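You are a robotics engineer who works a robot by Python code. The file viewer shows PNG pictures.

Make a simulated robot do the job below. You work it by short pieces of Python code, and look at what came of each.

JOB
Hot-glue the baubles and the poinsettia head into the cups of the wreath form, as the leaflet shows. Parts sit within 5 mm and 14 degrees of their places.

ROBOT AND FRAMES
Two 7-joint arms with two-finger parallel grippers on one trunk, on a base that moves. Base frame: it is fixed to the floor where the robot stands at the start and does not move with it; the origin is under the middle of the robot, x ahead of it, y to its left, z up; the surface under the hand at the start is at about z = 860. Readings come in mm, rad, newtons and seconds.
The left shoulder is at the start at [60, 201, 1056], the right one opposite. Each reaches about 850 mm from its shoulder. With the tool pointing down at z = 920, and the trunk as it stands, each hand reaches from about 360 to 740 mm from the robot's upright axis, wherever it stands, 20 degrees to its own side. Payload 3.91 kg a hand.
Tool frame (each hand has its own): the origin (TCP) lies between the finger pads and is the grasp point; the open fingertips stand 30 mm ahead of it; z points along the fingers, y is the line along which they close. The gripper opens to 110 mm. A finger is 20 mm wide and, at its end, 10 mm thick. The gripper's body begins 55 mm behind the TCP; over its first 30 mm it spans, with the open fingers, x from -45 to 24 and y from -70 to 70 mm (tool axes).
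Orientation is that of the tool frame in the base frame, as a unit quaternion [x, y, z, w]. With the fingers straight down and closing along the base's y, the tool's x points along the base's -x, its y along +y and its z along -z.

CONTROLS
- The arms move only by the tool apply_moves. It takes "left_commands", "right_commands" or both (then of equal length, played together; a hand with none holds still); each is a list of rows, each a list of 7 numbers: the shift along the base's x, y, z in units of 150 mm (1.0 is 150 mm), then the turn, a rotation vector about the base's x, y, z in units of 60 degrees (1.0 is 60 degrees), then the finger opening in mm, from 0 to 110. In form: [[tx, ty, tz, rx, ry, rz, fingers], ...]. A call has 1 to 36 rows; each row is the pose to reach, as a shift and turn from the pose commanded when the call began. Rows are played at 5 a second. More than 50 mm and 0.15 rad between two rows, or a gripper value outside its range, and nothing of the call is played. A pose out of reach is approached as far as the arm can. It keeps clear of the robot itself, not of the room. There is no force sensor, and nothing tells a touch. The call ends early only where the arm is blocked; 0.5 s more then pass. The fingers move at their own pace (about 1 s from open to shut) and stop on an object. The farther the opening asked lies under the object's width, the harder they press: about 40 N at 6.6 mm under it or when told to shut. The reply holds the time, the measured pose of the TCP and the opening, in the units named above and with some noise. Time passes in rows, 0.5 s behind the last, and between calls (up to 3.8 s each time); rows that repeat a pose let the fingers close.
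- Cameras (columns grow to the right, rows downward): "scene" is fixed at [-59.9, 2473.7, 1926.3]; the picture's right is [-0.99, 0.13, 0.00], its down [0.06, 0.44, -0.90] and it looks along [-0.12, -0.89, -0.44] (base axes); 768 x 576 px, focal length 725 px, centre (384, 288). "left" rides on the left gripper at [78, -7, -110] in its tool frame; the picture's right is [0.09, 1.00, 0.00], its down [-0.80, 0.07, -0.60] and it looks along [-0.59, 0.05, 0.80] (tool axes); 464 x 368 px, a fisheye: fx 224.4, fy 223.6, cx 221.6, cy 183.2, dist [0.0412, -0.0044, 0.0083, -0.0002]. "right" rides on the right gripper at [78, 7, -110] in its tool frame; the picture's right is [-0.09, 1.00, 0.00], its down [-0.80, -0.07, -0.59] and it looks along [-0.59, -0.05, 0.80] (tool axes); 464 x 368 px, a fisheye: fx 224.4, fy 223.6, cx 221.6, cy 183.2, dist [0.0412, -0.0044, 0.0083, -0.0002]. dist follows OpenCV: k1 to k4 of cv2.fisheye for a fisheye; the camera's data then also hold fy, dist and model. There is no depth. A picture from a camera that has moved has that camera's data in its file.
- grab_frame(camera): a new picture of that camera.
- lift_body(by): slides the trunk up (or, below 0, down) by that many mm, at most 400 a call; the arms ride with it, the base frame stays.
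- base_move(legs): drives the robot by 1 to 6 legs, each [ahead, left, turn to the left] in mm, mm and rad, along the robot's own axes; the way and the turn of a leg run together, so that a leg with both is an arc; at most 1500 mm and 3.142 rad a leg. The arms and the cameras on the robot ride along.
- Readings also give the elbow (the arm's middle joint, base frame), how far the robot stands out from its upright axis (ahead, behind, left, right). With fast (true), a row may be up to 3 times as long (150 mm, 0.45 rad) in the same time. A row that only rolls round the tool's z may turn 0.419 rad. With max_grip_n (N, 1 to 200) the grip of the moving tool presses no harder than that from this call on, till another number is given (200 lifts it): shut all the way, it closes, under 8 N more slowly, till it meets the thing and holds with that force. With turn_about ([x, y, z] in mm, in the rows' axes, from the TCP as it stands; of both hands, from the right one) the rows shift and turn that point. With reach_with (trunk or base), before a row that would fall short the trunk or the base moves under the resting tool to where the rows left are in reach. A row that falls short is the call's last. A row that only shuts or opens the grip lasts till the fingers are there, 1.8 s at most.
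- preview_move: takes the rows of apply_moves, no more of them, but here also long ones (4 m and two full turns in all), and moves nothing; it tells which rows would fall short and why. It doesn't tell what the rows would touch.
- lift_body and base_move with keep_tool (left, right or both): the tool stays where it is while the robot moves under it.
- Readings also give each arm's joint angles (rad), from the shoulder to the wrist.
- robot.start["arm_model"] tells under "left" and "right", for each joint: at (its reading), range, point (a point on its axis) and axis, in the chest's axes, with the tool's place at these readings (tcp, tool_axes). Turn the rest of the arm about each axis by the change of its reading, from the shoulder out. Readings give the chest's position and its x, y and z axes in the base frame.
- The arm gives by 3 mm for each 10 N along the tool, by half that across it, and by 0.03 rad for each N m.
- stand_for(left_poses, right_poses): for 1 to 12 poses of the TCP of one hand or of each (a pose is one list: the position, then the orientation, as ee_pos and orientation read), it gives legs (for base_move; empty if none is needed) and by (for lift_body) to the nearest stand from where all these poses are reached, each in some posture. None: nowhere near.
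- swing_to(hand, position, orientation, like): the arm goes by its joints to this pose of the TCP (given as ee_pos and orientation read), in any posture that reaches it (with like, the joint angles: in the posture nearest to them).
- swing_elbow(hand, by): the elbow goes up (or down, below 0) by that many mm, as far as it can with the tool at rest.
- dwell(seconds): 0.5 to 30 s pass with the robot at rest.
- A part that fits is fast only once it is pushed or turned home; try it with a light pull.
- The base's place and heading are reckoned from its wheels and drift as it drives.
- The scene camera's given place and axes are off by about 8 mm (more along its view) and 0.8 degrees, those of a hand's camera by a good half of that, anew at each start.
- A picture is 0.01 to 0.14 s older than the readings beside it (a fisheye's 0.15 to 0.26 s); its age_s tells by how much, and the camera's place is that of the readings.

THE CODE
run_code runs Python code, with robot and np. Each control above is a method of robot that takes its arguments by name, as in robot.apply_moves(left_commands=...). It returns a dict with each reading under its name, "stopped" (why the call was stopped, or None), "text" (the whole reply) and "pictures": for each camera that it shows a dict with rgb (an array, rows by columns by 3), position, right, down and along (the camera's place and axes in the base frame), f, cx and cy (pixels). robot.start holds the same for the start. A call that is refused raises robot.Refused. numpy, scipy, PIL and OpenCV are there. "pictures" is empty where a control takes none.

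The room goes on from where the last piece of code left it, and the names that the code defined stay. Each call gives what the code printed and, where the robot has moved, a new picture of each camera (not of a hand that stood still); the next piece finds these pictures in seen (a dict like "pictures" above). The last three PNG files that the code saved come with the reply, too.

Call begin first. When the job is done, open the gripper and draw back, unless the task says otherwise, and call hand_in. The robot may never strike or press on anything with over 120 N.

Request:
begin()

```text
The code runs in /workdir/runs/start0.
time_s: 0.0
left_ee_pos: [307.6, -36.9, 1176.6]
left_orientation: [0.0, 1.0, 0.0, -0.001]
left_grip_width: 109.8
left_joint angles: [-1.03, 0.356, -0.122, 1.517, -0.169, 1.55, 0.937]
left_elbow: [117.5, 212.9, 1385.7]
right_ee_pos: [300.9, -458.4, 1126.5]
right_orientation: [0.0, 1.0, 0.001, 0.001]
right_grip_width: 110.1
right_joint angles: [0.588, -0.093, 0.037, 1.628, -0.297, 1.422, -0.534]
right_elbow: [34.5, -302.3, 1376.4]
trunk travel left (down, up): [-500.0, 90.0]
robot x, y, heading: [5.0, -1.1, -0.002]
stands out: [359.0, 287.0, 296.0, 529.0]
chest position: [1.1, -1.1, 1055.2]
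chest axes: [[1.0, 0.0, -0.0009], [0.0, 1.0, 0.001], [0.0009, -0.001, 1.0]]
at 0 s; pictures: scene, right, left
```

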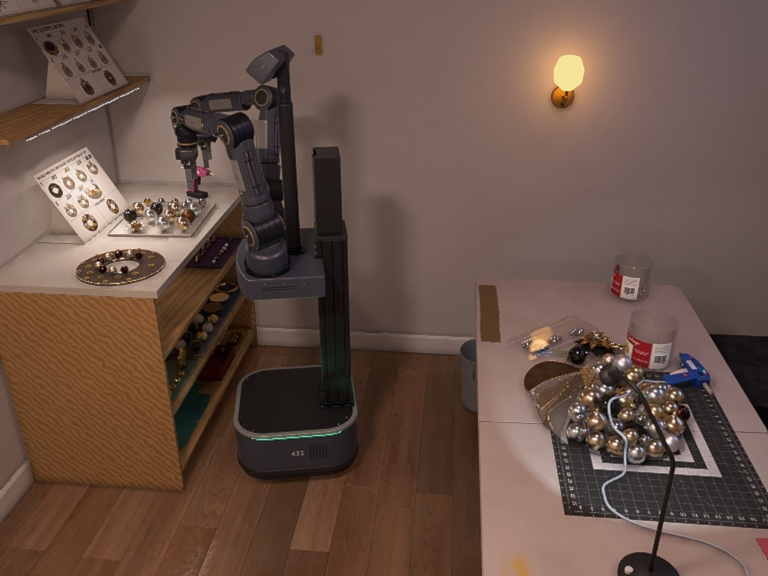

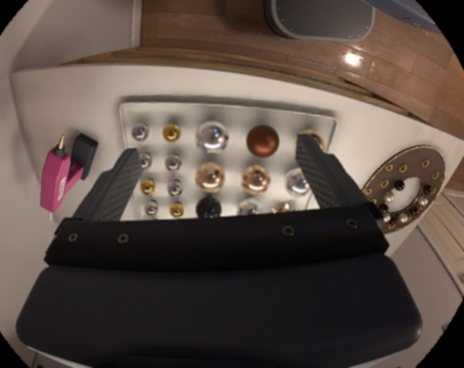

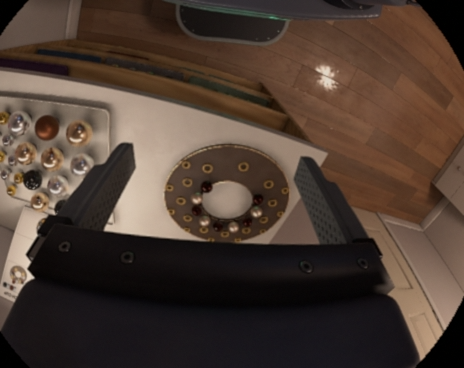

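```python
import cv2, os
from PIL import Image
print(robot.start.keys())
for k,v in robot.start['pictures'].items():
    print(k,{a:b for a,b in v.items() if a!='rgb'})
print(robot.start['arm_model'])
print(robot.start['text'])
def save(img,name,scale=1,box=None):
    if box: img=img[box[1]:box[3],box[0]:box[2]]
    if scale!=1: img=cv2.resize(img,None,fx=scale,fy=scale,interpolation=cv2.INTER_CUBIC)
    Image.fromarray(img).save(name)
P=robot.start['pictures']
save(P['scene']['rgb'],'a.png',4,(0,0,280,310))
save(P['left']['rgb'],'b.png',3)
save(P['right']['rgb'],'c.png',3)
```

```text
dict_keys(['stopped', 'text', 'time_s', 'left_ee_pos', 'left_orientation', 'left_grip_width', 'left_joint angles', 'left_elbow', 'right_ee_pos', 'right_orientation', 'right_grip_width', 'right_joint angles', 'right_elbow', 'trunk travel left (down, up)', 'robot x, y, heading', 'stands out', 'chest position', 'chest axes', 'pictures', 'arm_model'])
scene {'position': array([ -59.9, 2473.7, 1926.3]), 'right': array([-0.9914,  0.1308,  0.    ]), 'down': array([ 0.0576,  0.4366, -0.8978]), 'along': array([-0.1175, -0.8901, -0.4404]), 'f': 725.1, 'cx': 384.0, 'cy': 288.0, 'age_s': 0.111}
right {'position': array([ 223.9, -451.8, 1235. ]), 'right': array([0.0881, 0.9961, 0.0029]), 'down': array([ 0.8014, -0.0726,  0.5937]), 'along': array([ 0.5916, -0.05  , -0.8047]), 'f': 224.4, 'cx': 221.6, 'cy': 183.2, 'fy': 223.6, 'dist': array([ 0.0412, -0.0044,  0.0083, -0.0002]), 'model': 'fisheye', 'age_s': 0.22}
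left {'position': array([ 229. ,  -45.4, 1285.5]), 'right': array([-0.0866,  0.9962,  0.001 ]), 'down': array([0.8021, 0.0691, 0.5931]), 'along': array([ 0.5909,  0.0523, -0.8051]), 'f': 224.4, 'cx': 221.6, 'cy': 183.2, 'fy': 223.6, 'dist': array([ 0.0412, -0.0044,  0.0083, -0.0002]), 'model': 'fisheye', 'age_s': 0.242}
{'left': {'at': [-1.0294, 0.3564, -0.12217, 1.51687, -0.16982, 1.5502, 0.93637], 'range': [[-2.25147, 2.25147], [-1.46608, 2.05949], [-2.56563, 2.56563], [0.03491, 2.6529], [-2.86234, 2.86234], [-2.00713, 2.00713], [-3.00197, 3.00197]], 'point': [[59.2, 147.1, -151.0], [59.0, 202.4, 0.1], [77.1, 206.6, 99.8], [119.5, 216.4, 332.3], [178.6, 136.0, 330.4], [304.4, -34.8, 326.4], [304.4, -34.9, 256.4]], 'axis': [[-0.0009, 0.3438, 0.9391], [0.8572, 0.4839, -0.1763], [-0.1788, -0.0414, -0.983], [0.7919, 0.5869, -0.1688], [-0.5927, 0.8052, 0.0191], [0.8054, 0.5928, 0.0001], [-0.001, 0.0011, 1.0]], 'slides': [False, False, False, False, False, False, False], 'tcp': [304.6, -35.0, 121.4], 'tool_axes': [[-1.0, -0.0001, -0.001], [-0.0001, 1.0, -0.0011], [0.001, -0.0011, -1.0]]}, 'right': {'at': [0.58765, -0.0925, 0.037, 1.62892, -0.29618, 1.42314, -0.53337], 'range': [[-2.25147, 2.25147], [-1.46608, 2.05949], [-2.56563, 2.56563], [0.03491, 2.6529], [-2.86234, 2.86234], [-2.00713, 2.00713], [-3.00197, 3.00197]], 'point': [[59.2, -145.4, -150.8], [59.0, -200.4, 0.5], [51.1, -230.1, 97.1], [32.7, -299.2, 322.6], [117.8, -349.5, 308.1], [298.5, -456.2, 277.1], [298.6, -456.3, 207.1]], 'axis': [[0.0009, 0.342, -0.9397], [0.5541, 0.7821, 0.2852], [-0.0778, -0.2924, 0.9531], [0.5231, 0.8019, 0.2887], [0.8518, -0.5032, -0.1458], [0.5086, 0.861, 0.0], [0.001, -0.0006, -1.0]], 'slides': [False, False, False, False, False, False, False], 'tcp': [298.7, -456.4, 72.1], 'tool_axes':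 [[-1.0, 0.0001, -0.001], [0.0001, 1.0, -0.0006], [0.001, -0.0006, -1.0]]}}
time_s: 0.0
left_ee_pos: [307.6, -36.9, 1176.6]
left_orientation: [0.0, 1.0, 0.0, -0.001]
left_grip_width: 109.8
left_joint angles: [-1.03, 0.356, -0.122, 1.517, -0.169, 1.55, 0.937]
left_elbow: [117.5, 212.9, 1385.7]
right_ee_pos: [300.9, -458.4, 1126.5]
right_orientation: [0.0, 1.0, 0.001, 0.001]
right_grip_width: 110.1
right_joint angles: [0.588, -0.093, 0.037, 1.628, -0.297, 1.422, -0.534]
right_elbow: [34.5, -302.3, 1376.4]
trunk travel left (down, up): [-500.0, 90.0]
robot x, y, heading: [5.0, -1.1, -0.002]
stands out: [359.0, 287.0, 296.0, 529.0]
chest position: [1.1, -1.1, 1055.2]
chest axes: [[1.0, 0.0, -0.0009], [0.0, 1.0, 0.001], [0.0009, -0.001, 1.0]]
at 0 s; pictures: a.png, b.png, c.png
```

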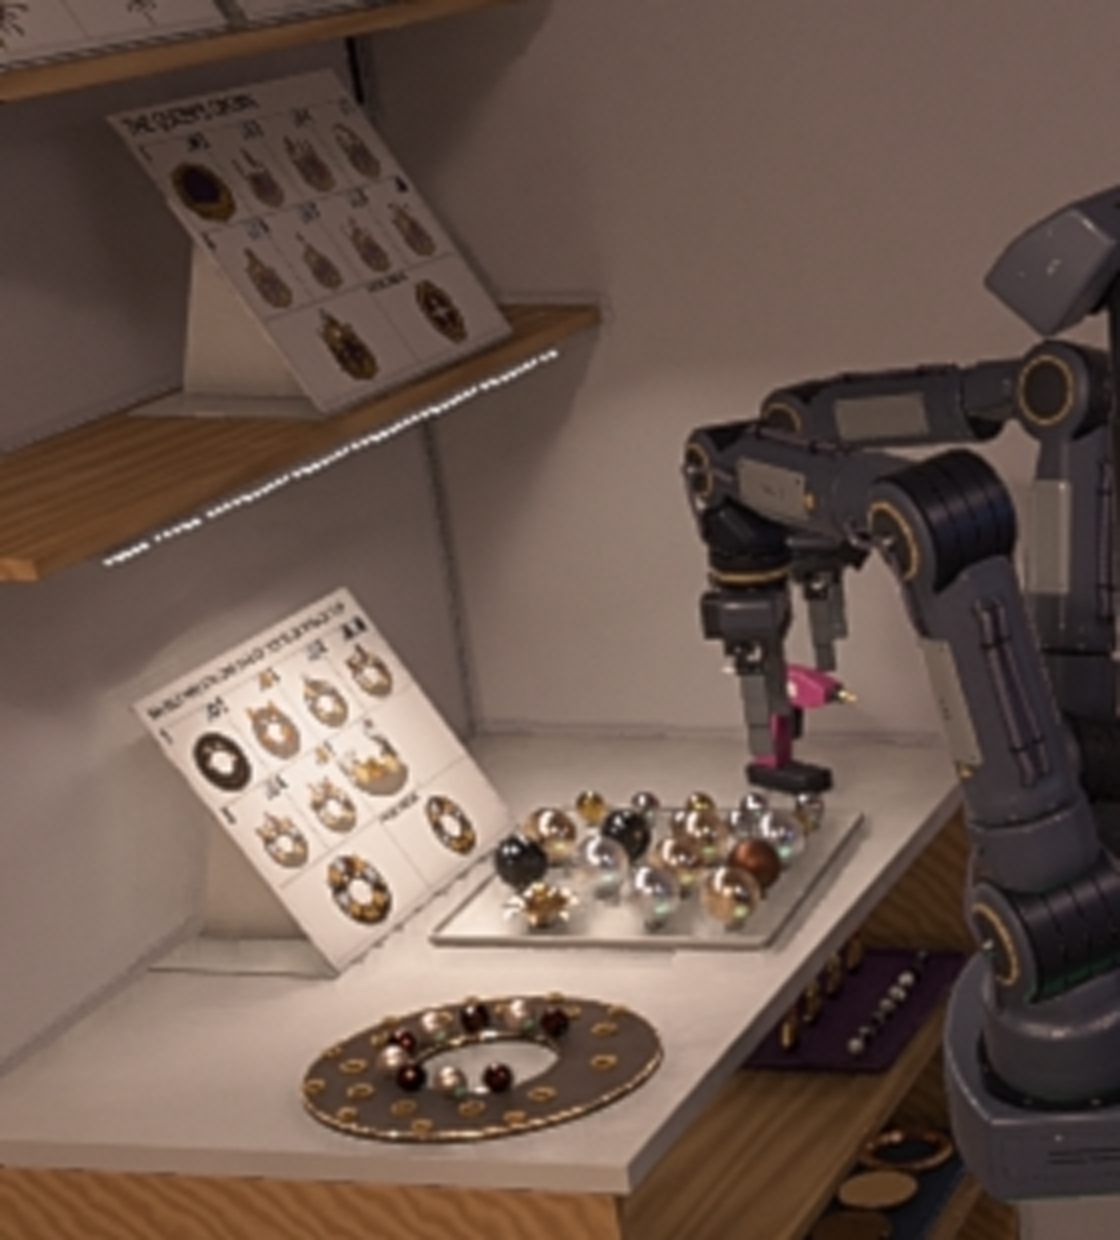

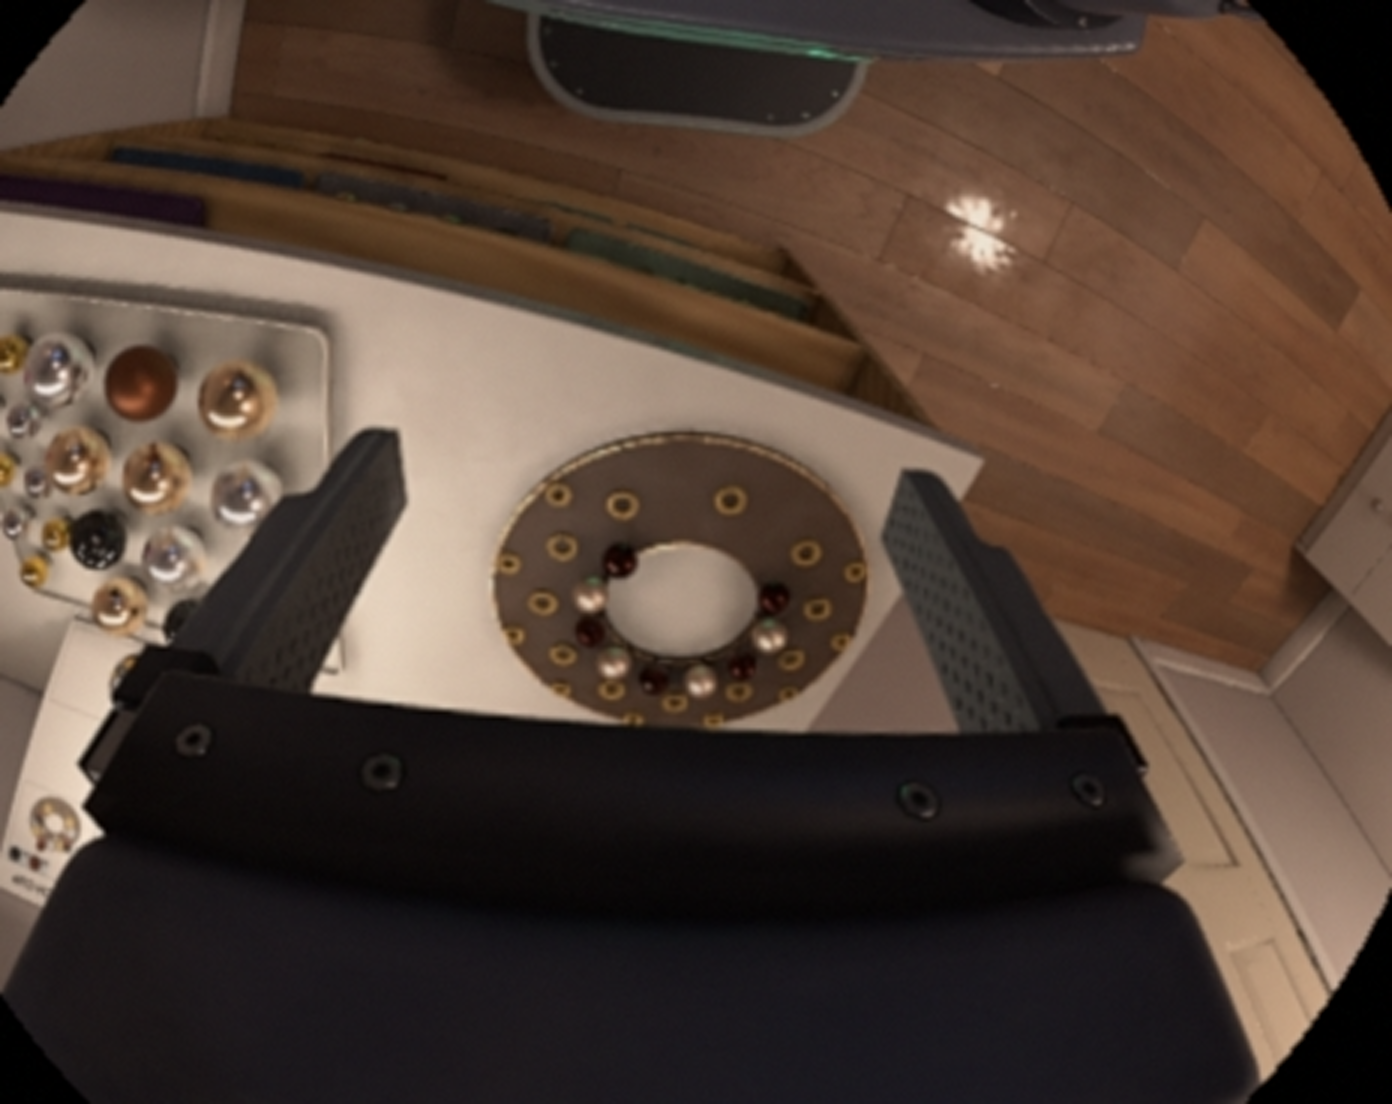

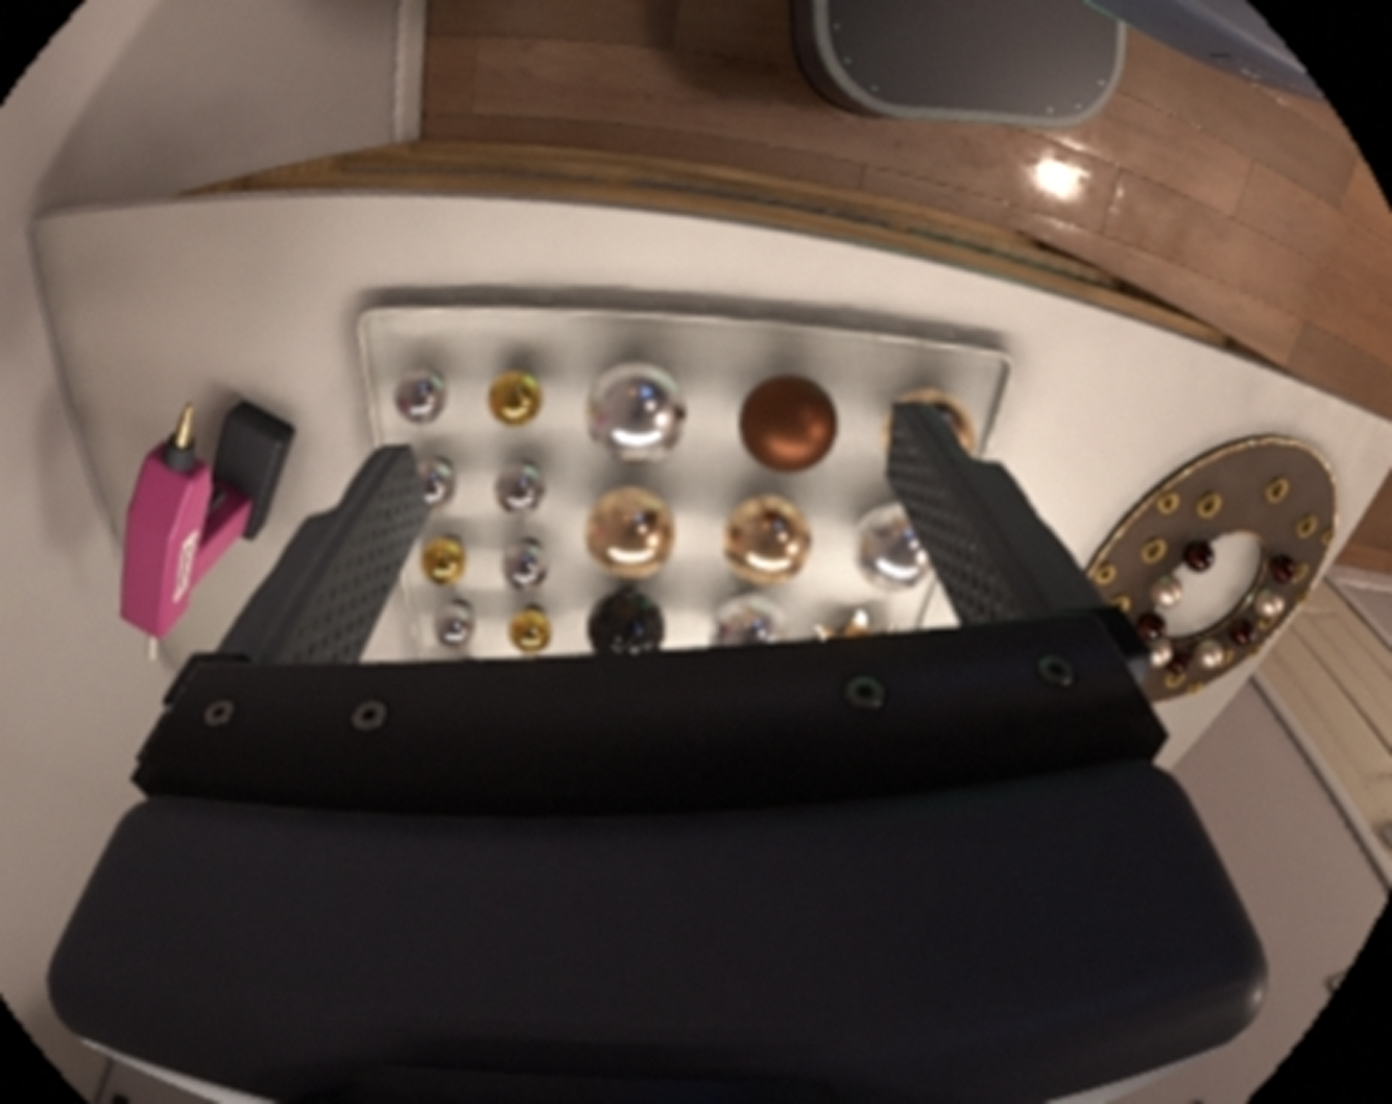

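```python
from scipy.spatial.transform import Rotation as Rot
from scipy.optimize import least_squares
np.set_printoptions(precision=2,suppress=True,linewidth=160)
def camR(c):
    R=np.array([c['right'],c['down'],c['along']],float).T
    U,S,Vt=np.linalg.svd(R); return U@Vt
def ray(c,u,v):
    x=(u-c['cx'])/c['f']; y=(v-c['cy'])/c.get('fy',c['f'])
    if c.get('model')=='fisheye':
        rd=np.hypot(x,y); k=c['dist']; th=rd
        for i in range(20):
            t2=th*th
            f=th*(1+k[0]*t2+k[1]*t2**2+k[2]*t2**3+k[3]*t2**4)-rd
            df=1+3*k[0]*t2+5*k[1]*t2**2+7*k[2]*t2**3+9*k[3]*t2**4
            th-=f/df
        d=np.array([np.sin(th)*x/max(rd,1e-9),np.sin(th)*y/max(rd,1e-9),np.cos(th)])
    else:
        d=np.array([x,y,1.]); d/=np.linalg.norm(d)
    return camR(c)@d
def proj(c,p):
    p=np.asarray(p,float); q=(p-c['position'])@camR(c)
    if c.get('model')=='fisheye':
        r=np.hypot(q[...,0],q[...,1]); th=np.arctan2(r,q[...,2]); k=c['dist']; t2=th*th
        rd=th*(1+k[0]*t2+k[1]*t2**2+k[2]*t2**3+k[3]*t2**4); s=rd/np.maximum(r,1e-9)
        return np.stack([c['cx']+c['f']*q[...,0]*s,c['cy']+c['fy']*q[...,1]*s],-1)
    return np.stack([c['cx']+c['f']*q[...,0]/q[...,2],c['cy']+c['f']*q[...,1]/q[...,2]],-1)
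def onz(c,u,v,z):
    d=ray(c,u,v); return c['position']+d*(z-c['position'][2])/d[2]
def tri(obs):
    A=np.zeros((3,3)); b=np.zeros(3)
    for c,u,v in obs:
        d=ray(c,u,v); M=np.eye(3)-np.outer(d,d); A+=M; b+=M@c['position']
    p=np.linalg.solve(A,b)
    return p,[np.round(proj(c,p)-[u,v],1).tolist() for c,u,v in obs]
S,L,R_=P['scene'],P['left'],P['right']
print('leaflet bottom', onz(S,337/4,972/4,860),onz(S,515/4,825/4,860))
print('table corner',onz(S,630/4,1170/4,860),onz(L,983/3,457/3,860), onz(R_,35/3,220/3,860))
print('form centre',onz(L,682/3,600/3,865),onz(S,485/4,1062/4,865))
print('tray',onz(R_,365/3,312/3,865),onz(R_,1010/3,355/3,865),onz(L,328/3,330/3,865),onz(L,342/3,670/3,865))
print('gun tip',tri([(R_,190/3,403/3),(S,857/4,698/4)]))
print('gun base',onz(R_,255/3,440/3,875))
print('brown',tri([(R_,788/3,423/3),(L,141/3,382/3),(S,755/4,862/4)]))
print('shelf',tri([(S,600/4,310/4),(S,600/4,310/4+1)]))
print('back wall', onz(S,470/4,735/4,860),onz(S,0,1075/4,860))
```

```text
leaflet bottom [ 740.63 -218.59  860.  ] [ 647.57 -624.12  860.  ]
table corner [400.55 254.27 860.  ] [432.74 216.36 860.  ] [ 185.99 -872.58  860.  ]
form centre [587.9    0.46 865.  ] [557.52  27.02 865.  ]
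tray [ 307.31 -634.27  865.  ] [ 366.23 -249.91  865.  ] [ 371.05 -263.56  865.  ] [ 711.48 -320.88  865.  ]
gun tip (array([ 291.87, -684.87,  973.1 ]), [[-2.0, -10.3], [-3.5, -0.8]])
gun base [ 374.03 -736.19  875.  ]
brown (array([ 381.84, -399.8 ,  898.71]), [[-1.7, -4.3], [2.5, -5.5], [-4.2, -2.6]])
shelf (array([ -59.9, 2473.7, 1926.3]), [[-0.0, 0.5], [-0.0, -0.5]])
back wall [ 757.44 -954.69  860.  ] [979.45 -11.74 860.  ]
at 0 s; pictures: none, as the robot has not moved
```

```python
ang=np.radians(-12.8)
EX=np.array([np.cos(ang),np.sin(ang),0]); EY=np.array([-np.sin(ang),np.cos(ang),0]); EZ=np.array([0,0,1.])
def onplane(c,u,v,p0,n):
    d=ray(c,u,v); return c['position']+d*((np.asarray(p0)-c['position'])@n)/(d@n)
print('shelf far end',onplane(S,150,77,[757,-955,860],EY))
print('leaflet tl',onplane(S,135/4,705/4,[740,-218,860],EY),'tr',onplane(S,343/4,588/4,[647,-624,860],EY))
state=dict(robot.start)
def upd(r):
    global state
    state={**state,**r}
    if r.get('stopped'): print('STOPPED',r['stopped'])
    return r
def pose(h):
    return np.array(state[h+'_ee_pos'],float),Rot.from_quat(state[h+'_orientation'])
grip={'left':110,'right':110}
def RT(yaw=0,pitch=0,roll=0):
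    # tool down, then rolled about own z, pitched forward (deg), yawed about the base z
    return Rot.from_euler('z',yaw,degrees=True)*Rot.from_euler('y',-pitch,degrees=True)*Rot.from_quat([0,1,0,0])*Rot.from_euler('z',roll,degrees=True)
def mkrows(h,wps,step=35,astep=0.12):
    p0,R0=pose(h); rows=[]; pc,Rc=p0,R0; g=grip[h]
    for w in wps:
        p=pc if w[0] is None else np.array(w[0],float); Rn=Rc if w[1] is None else w[1]
        if len(w)>2 and w[2] is not None: g=w[2]
        st=w[3] if len(w)>3 else step
        rv=(Rn*Rc.inv()).as_rotvec()
        n=max(1,int(np.ceil(max(np.linalg.norm(p-pc)/st,np.linalg.norm(rv)/astep))))
        for i in range(1,n+1):
            pi=pc+(p-pc)*i/n; Ri=Rot.from_rotvec(rv*i/n)*Rc
            rows.append(list((pi-p0)/150)+list((Ri*R0.inv()).as_rotvec()/(np.pi/3))+[g])
        pc,Rc=p,Rn
    return [[float(x) for x in r] for r in rows],g
def go(h,*wps,step=35,astep=0.12,**kw):
    rows,g=mkrows(h,wps,step,astep)
    r=upd(robot.apply_moves(**{h+'_commands':rows},**kw)); grip[h]=g
    return r
def prev(h,*wps):
    rows,g=mkrows(h,wps,step=4000,astep=3)
    return robot.preview_move(**{h+'_commands':rows})['text']
print(prev('right',([480,-380,1120],RT(-12.8,45))))
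print(prev('left',([520,-250,1120],RT(-12.8,45))))
```

```text
shelf far end [ 532.22 -903.93 1355.14]
leaflet tl [ 880.97 -250.03 1120.24] tr [ 789.29 -656.33 1117.59]
every row is in reach
every row is in reach
at 0 s; pictures: scene
```

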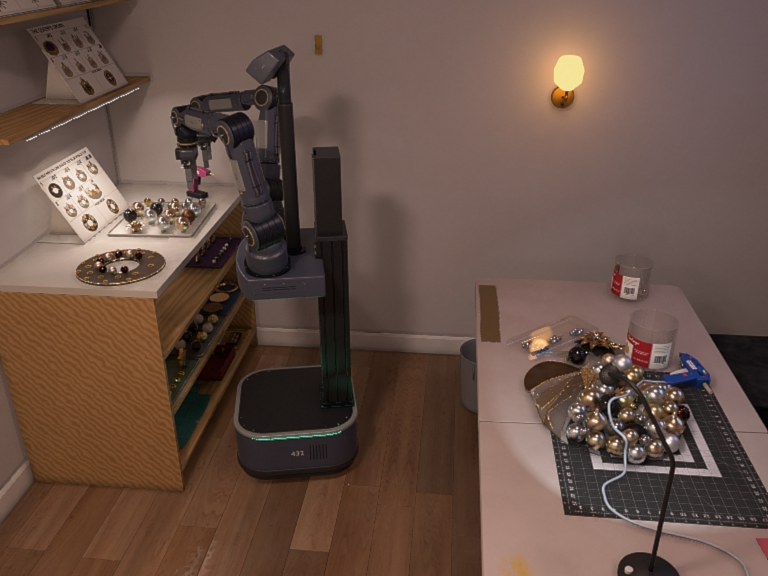

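```python
def T(a,b,z): return EX*a+EY*b+EZ*z
def iT(p): p=np.asarray(p); return np.array([p@EX,p@EY,p[2]])
r=go('right',(T(680,-257,1110),RT(-12.8,45)))
print(r['text'])
def grab(cam):
    r=upd(robot.grab_frame(camera=cam)); return r['pictures'][cam]
c=grab('right')
save(c['rgb'][::-1,::-1].copy(),'a.png',3)
```

```text
time_s: 3.0
left_ee_pos: [307.9, -36.7, 1176.5]
left_orientation: [0.0, 1.0, 0.001, -0.001]
left_grip_width: 109.8
left_joint angles: [-1.03, 0.356, -0.122, 1.517, -0.169, 1.552, 0.937]
left_elbow: [117.5, 212.9, 1385.7]
right_ee_pos: [605.8, -400.3, 1110.2]
right_orientation: [0.102, 0.919, -0.042, 0.378]
right_grip_width: 110.1
right_joint angles: [0.271, 0.333, 0.079, 1.477, -0.565, 0.513, 0.246]
right_elbow: [167.0, -338.8, 1346.9]
right joints allow a turn about the tool's z of: [3.84, -3.491]
trunk travel left (down, up): [-500.0, 90.0]
robot x, y, heading: [5.0, -1.1, -0.002]
stands out: [648.0, 287.0, 296.0, 470.0]
chest position: [0.5, -0.4, 1056.0]
chest axes: [[1.0, 0.0, -0.0015], [0.0, 1.0, 0.0009], [0.0015, -0.0009, 1.0]]
at 3 s; pictures: scene, right, a.png
```

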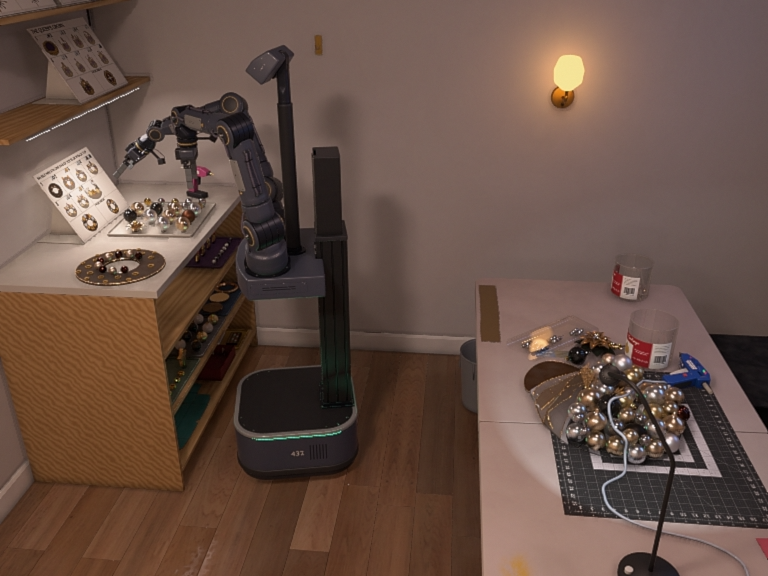

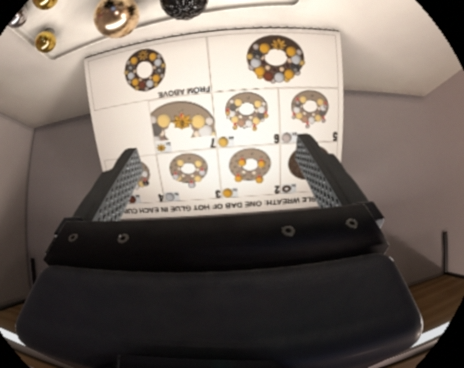

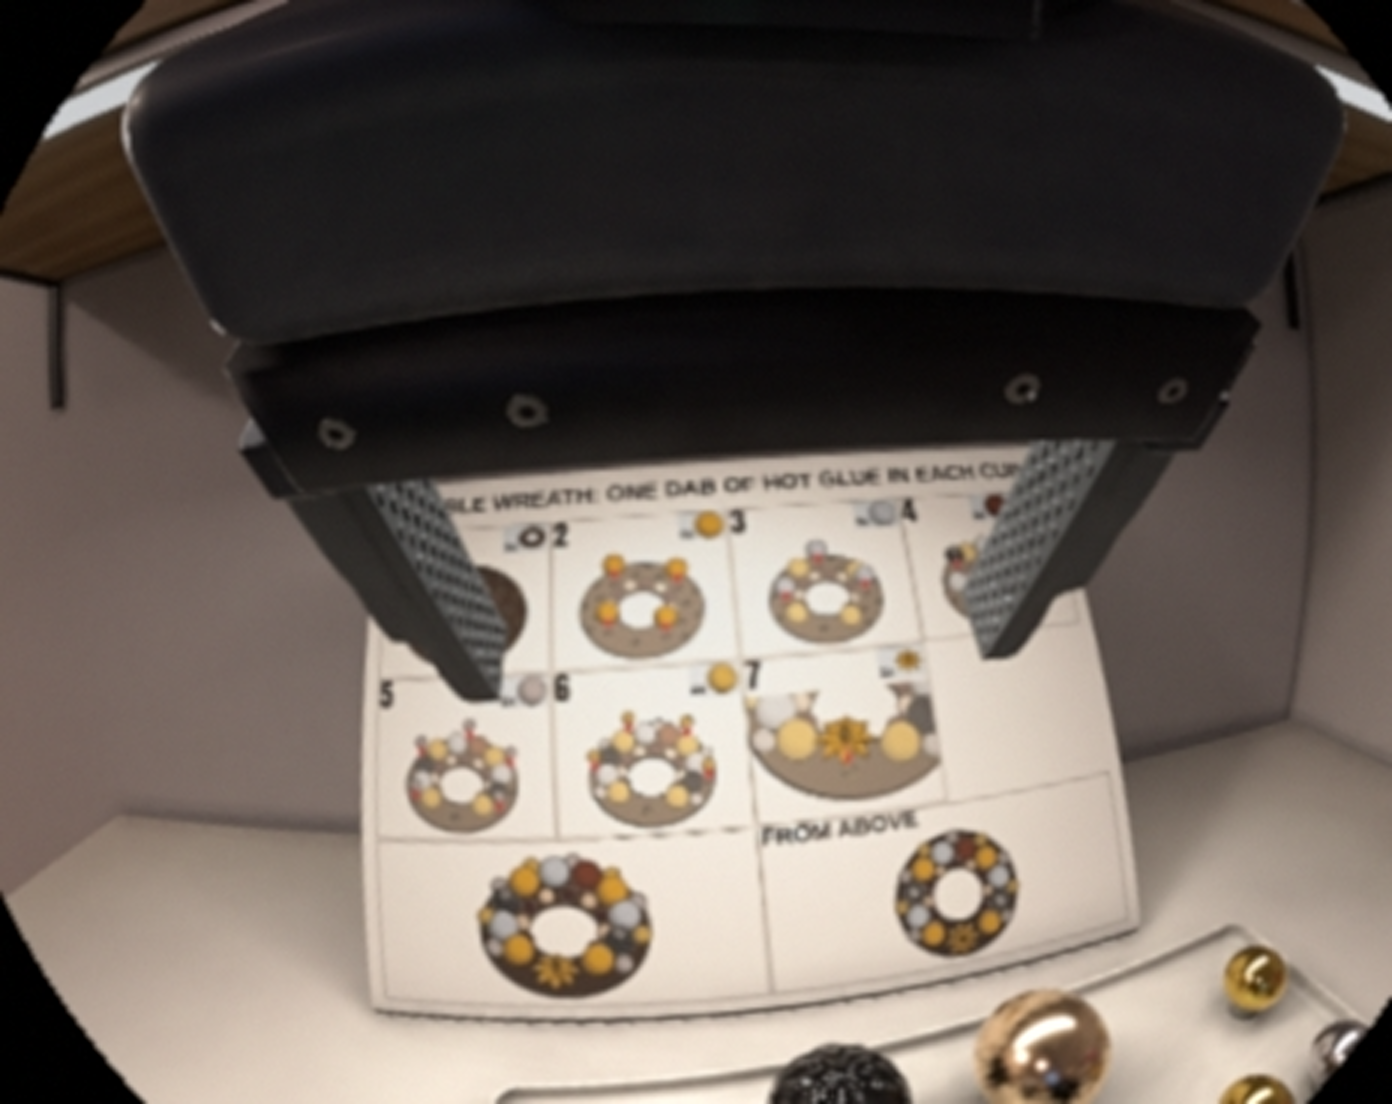

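```python
c1=c
def fl(x,y,s=3): return (463-((x+.5)/s-.5),367-((y+.5)/s-.5))
bl=onz(c1,*fl(372,1010),860); br=onz(c1,*fl(1140,930),860)
print(iT(bl),iT(br),np.linalg.norm(bl-br))
for q,s in [((372,1010),(337/4,972/4)),((565,925),(360/4,888/4)),((958,893),(450/4,823/4)),((640,610),(277/4,733/4)),((828,597),(326/4,702/4))]:
    p,e=tri([(c1,*fl(*q)),(S,*s)]); print(iT(p),e)
print(iT(onz(c1,*fl(120,817),860)),iT(onz(c1,*fl(1290,717),860)))
```

```text
[796.74 -59.22 860.  ] [ 798.56 -482.76  860.  ] 423.5397010736936
[785.56 -63.86 859.37] [[-0.3, -5.4], [-1.9, -1.5]]
[ 806.6  -174.02  904.69] [[-0.5, -6.8], [-2.0, -1.9]]
[ 800.97 -367.85  903.91] [[-1.6, -6.8], [-2.0, -1.8]]
[ 880.98 -219.76 1046.29] [[0.5, -4.4], [-0.6, -1.7]]
[ 876.28 -315.55 1047.65] [[0.5, -3.9], [-0.4, -1.5]]
[973.25 294.63 860.  ] [ 990.87 -812.91  860.  ]
at 3 s; pictures: none, as the robot has not moved
```

```python
lt=np.radians(27.5); LUP=EX*np.sin(lt)+EZ*np.cos(lt); LN=-EX*np.cos(lt)+EZ*np.sin(lt); L0=T(794,-59,860)
def LP(s,t): return L0-EY*s+LUP*t
def rect(c,o,ex,ey,w,h,ppm):
    X,Y=np.meshgrid(np.arange(int(w*ppm))/ppm,np.arange(int(h*ppm))/ppm)
    uv=proj(c,o+X[...,None]*ex+Y[...,None]*ey).astype(np.float32)
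    return cv2.remap(np.clip(c['rgb'],0,255).astype(np.uint8),uv[...,0],uv[...,1],cv2.INTER_CUBIC)
def grabn(cam,n=3):
    cs=[grab(cam) for i in range(n)]
    c=dict(cs[-1]); c['rgb']=np.round(np.mean([x['rgb'] for x in cs],0)).astype(np.uint8)
    for k in ['position','right','down','along']: c[k]=np.mean([x[k] for x in cs],0)
    c['tcp']=pose(cam) if cam!='scene' else None
    return c
def leafview(s,t,pitch=60,gap=40):
    Rr=RT(-12.8,pitch); M=Rr.as_matrix()
    d=M@np.array([-np.sin(np.radians(14)),0,np.cos(np.radians(14))])
    for dist in np.arange(100,400,2.):
        cam=LP(s,t)-d*dist; tcp=cam-M@np.array([78,0,-110])
        if min((tcp+M@np.array([x,0,z])-L0)@LN for x,z in[(10,30),(-10,30),(-45,-55)])>gap: break
    return tcp,Rr
views={}
for s in (110,310):
    p,Rr=leafview(s,235,65); print(iT(p),prev('right',(p,Rr)))
    go('right',(p,Rr)); c=grabn('right'); views[(s,235)]=c
    save(rect(c,LP(s-115,305),-EY,-LUP,230,150,6),f'l{s}.png')
```

```text
[ 852.59 -169.   1128.14] every row is in reach
[ 852.59 -369.   1128.14] every row is in reach
at 6 s; pictures: scene, right, l110.png, l310.png
```

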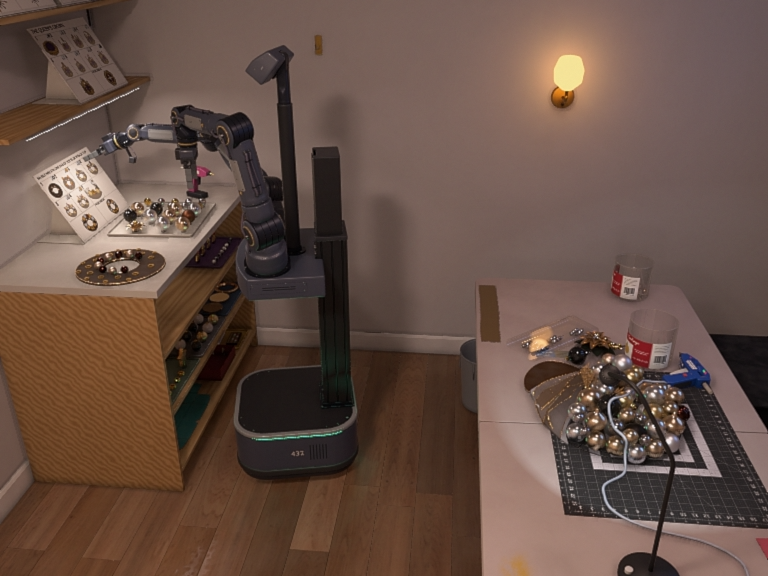

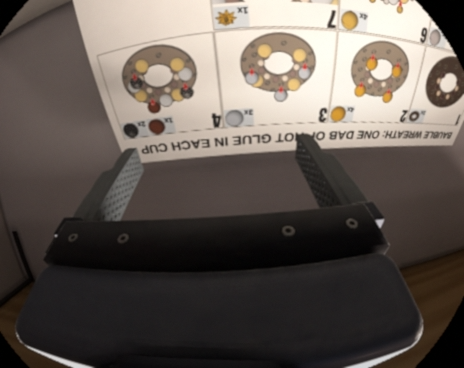

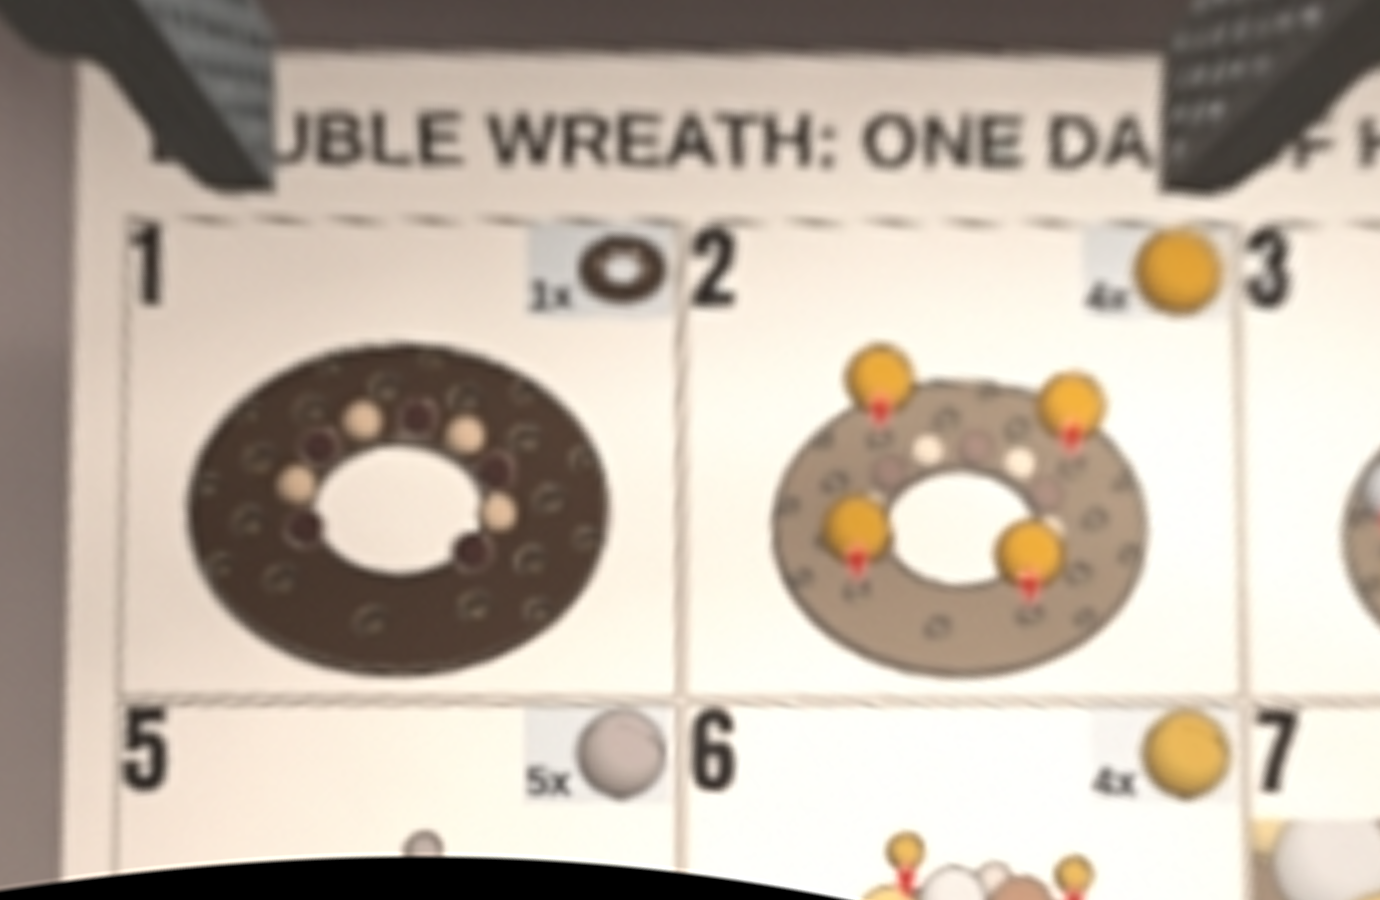

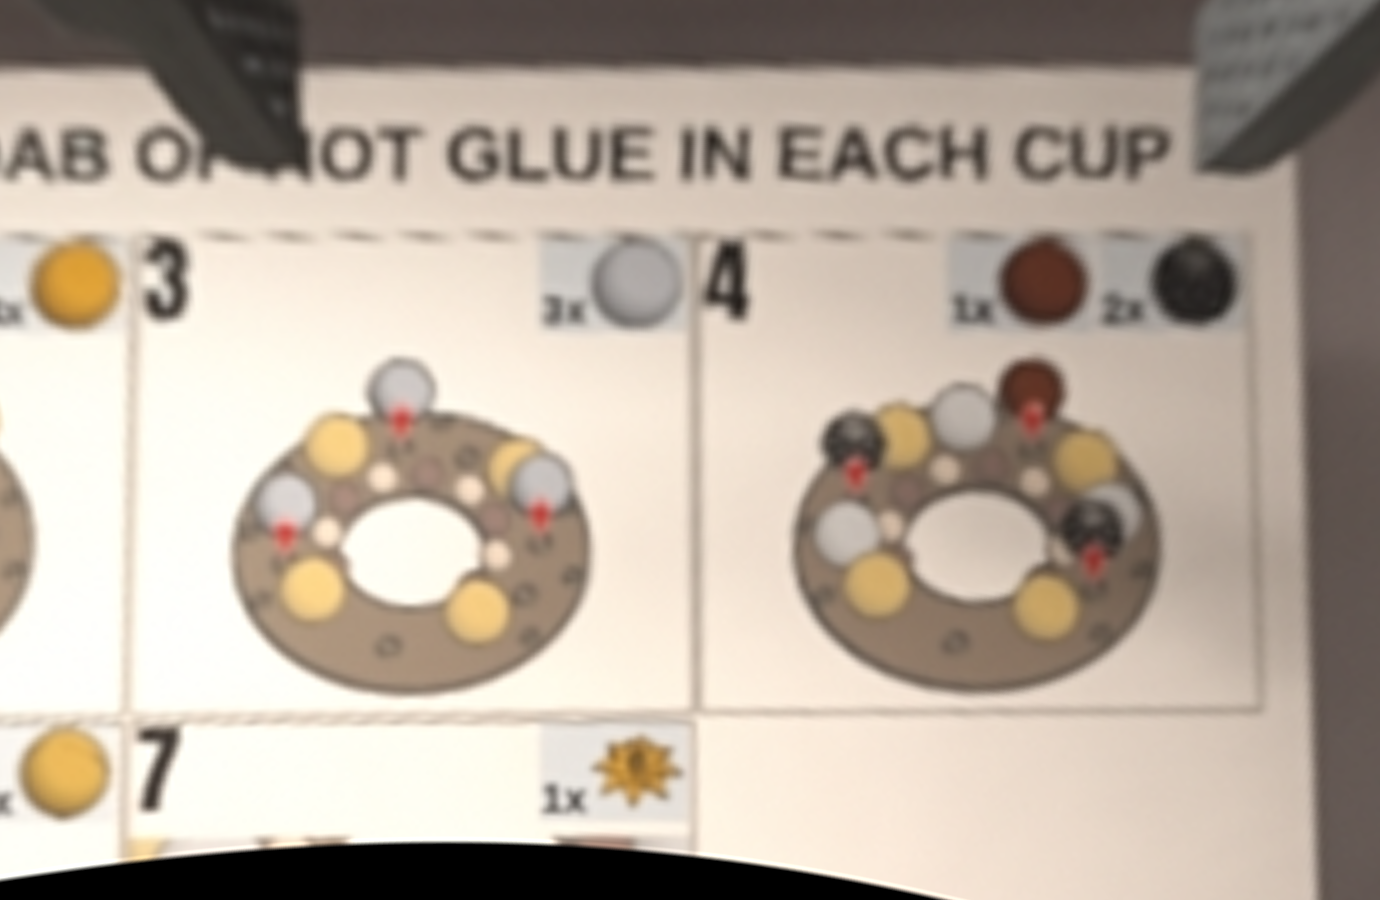

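```python
for s in (260,110):
    p,Rr=leafview(s,135,55); print(iT(p),iT(p+Rr.apply([78,0,-110])),prev('right',(p,Rr)))
    go('right',(p,Rr)); c=grabn('right'); views[(s,135)]=c
    save(rect(c,LP(s-115,205),-EY,-LUP,230,150,6),f'l{s}.png')
```

```text
[ 811.93 -319.   1049.35] [ 677.09 -319.   1048.55] every row is in reach
[ 811.93 -169.   1049.35] [ 677.09 -169.   1048.55] every row is in reach
at 9 s; pictures: scene, right, l260.png, l110.png
```

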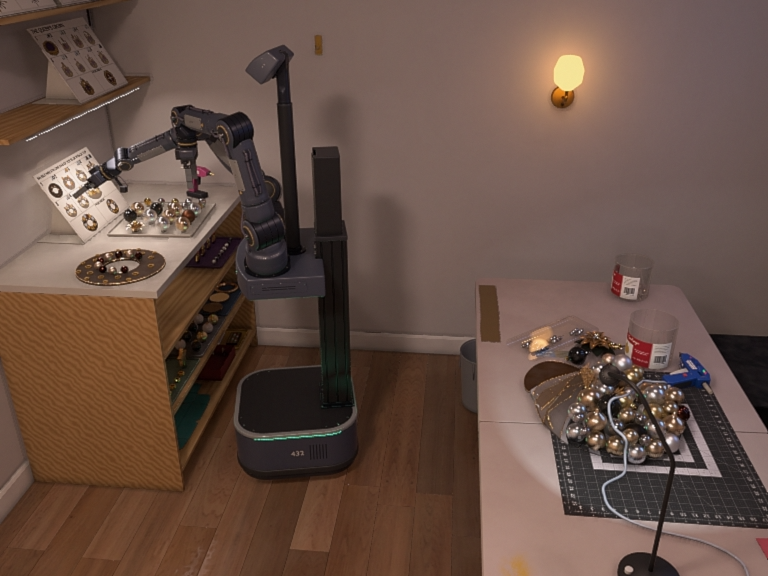

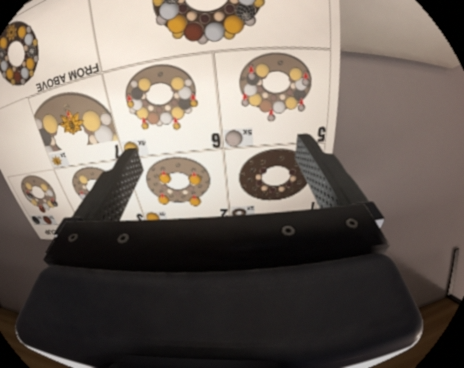

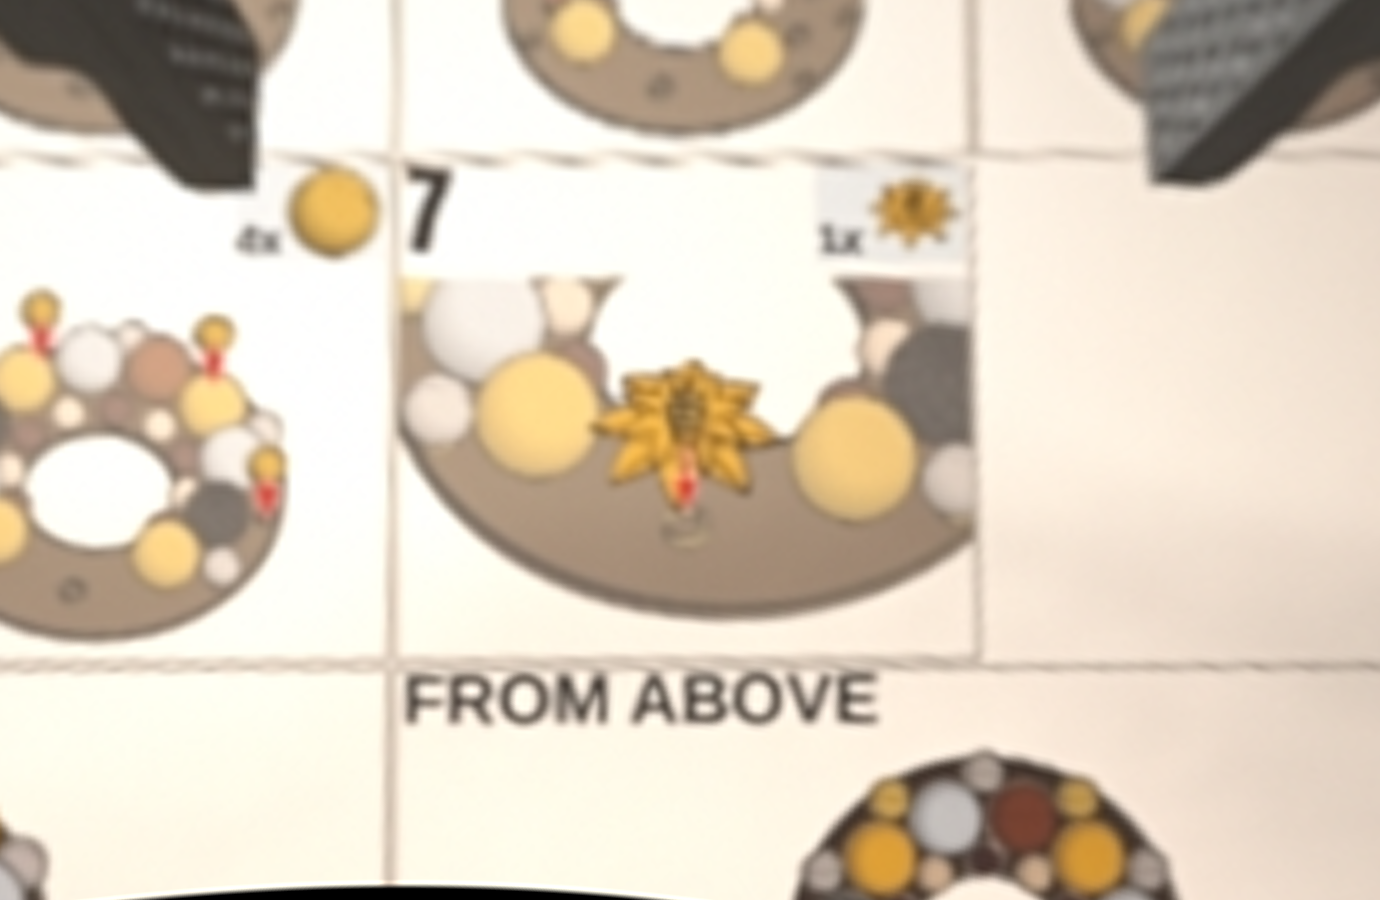

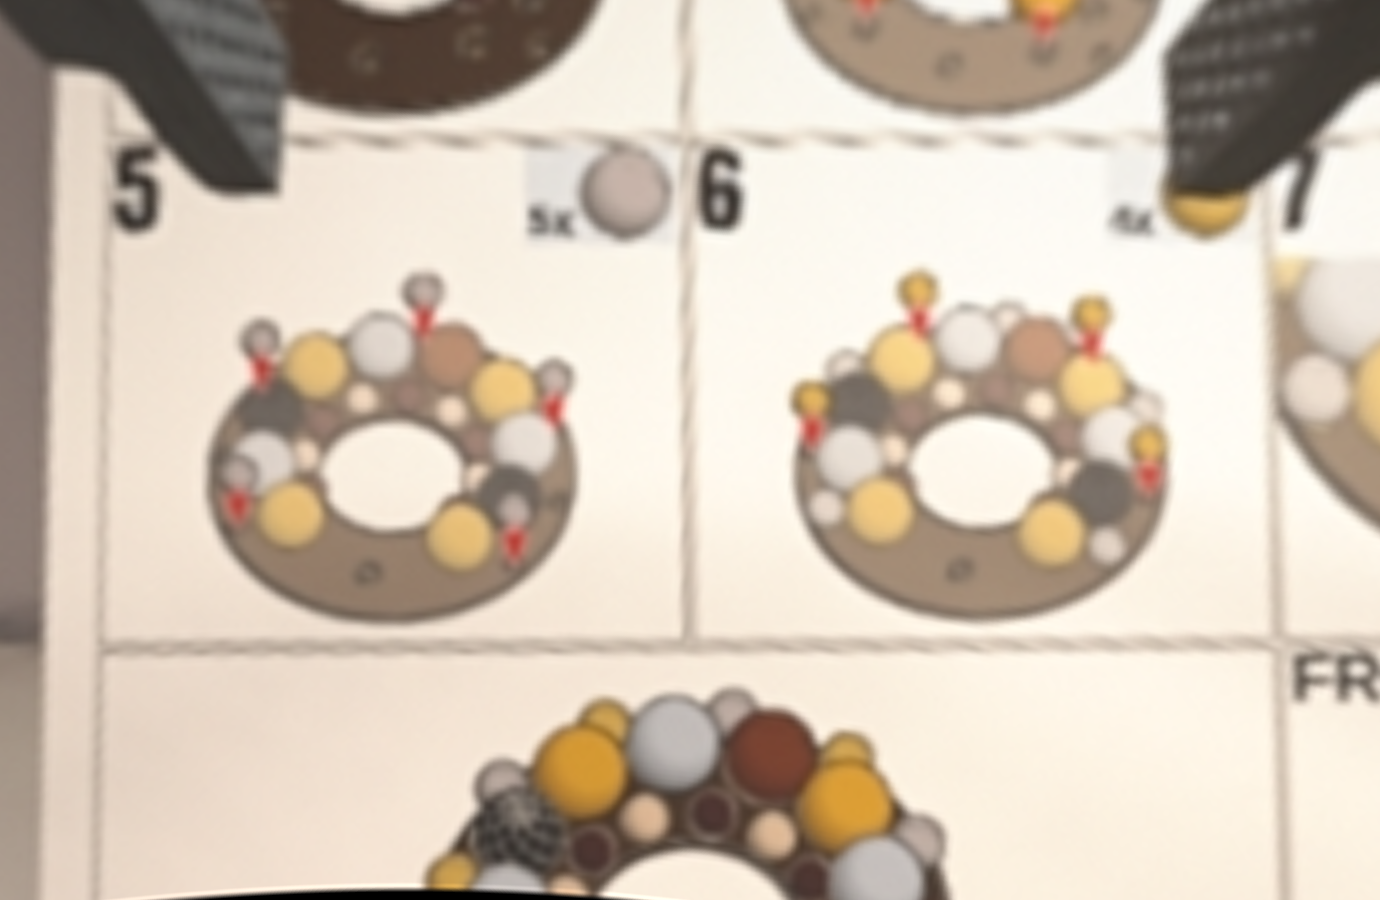

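```python
for s in (110,310):
    p,Rr=leafview(s,50,50); print(iT(p),iT(p+Rr.apply([78,0,-110])),prev('right',(p,Rr)))
    go('right',(p,Rr)); c=grabn('right',5); views[(s,50)]=c
    save(rect(c,LP(s-75,115),-EY,-LUP,150,120,9),f'l{s}.png')
```

```text
[ 775.33 -169.    979.32] [ 640.92 -169.    990.27] every row is in reach
[ 775.33 -369.    979.32] [ 640.92 -369.    990.27] every row is in reach
at 13 s; pictures: scene, right, l110.png, l310.png
```

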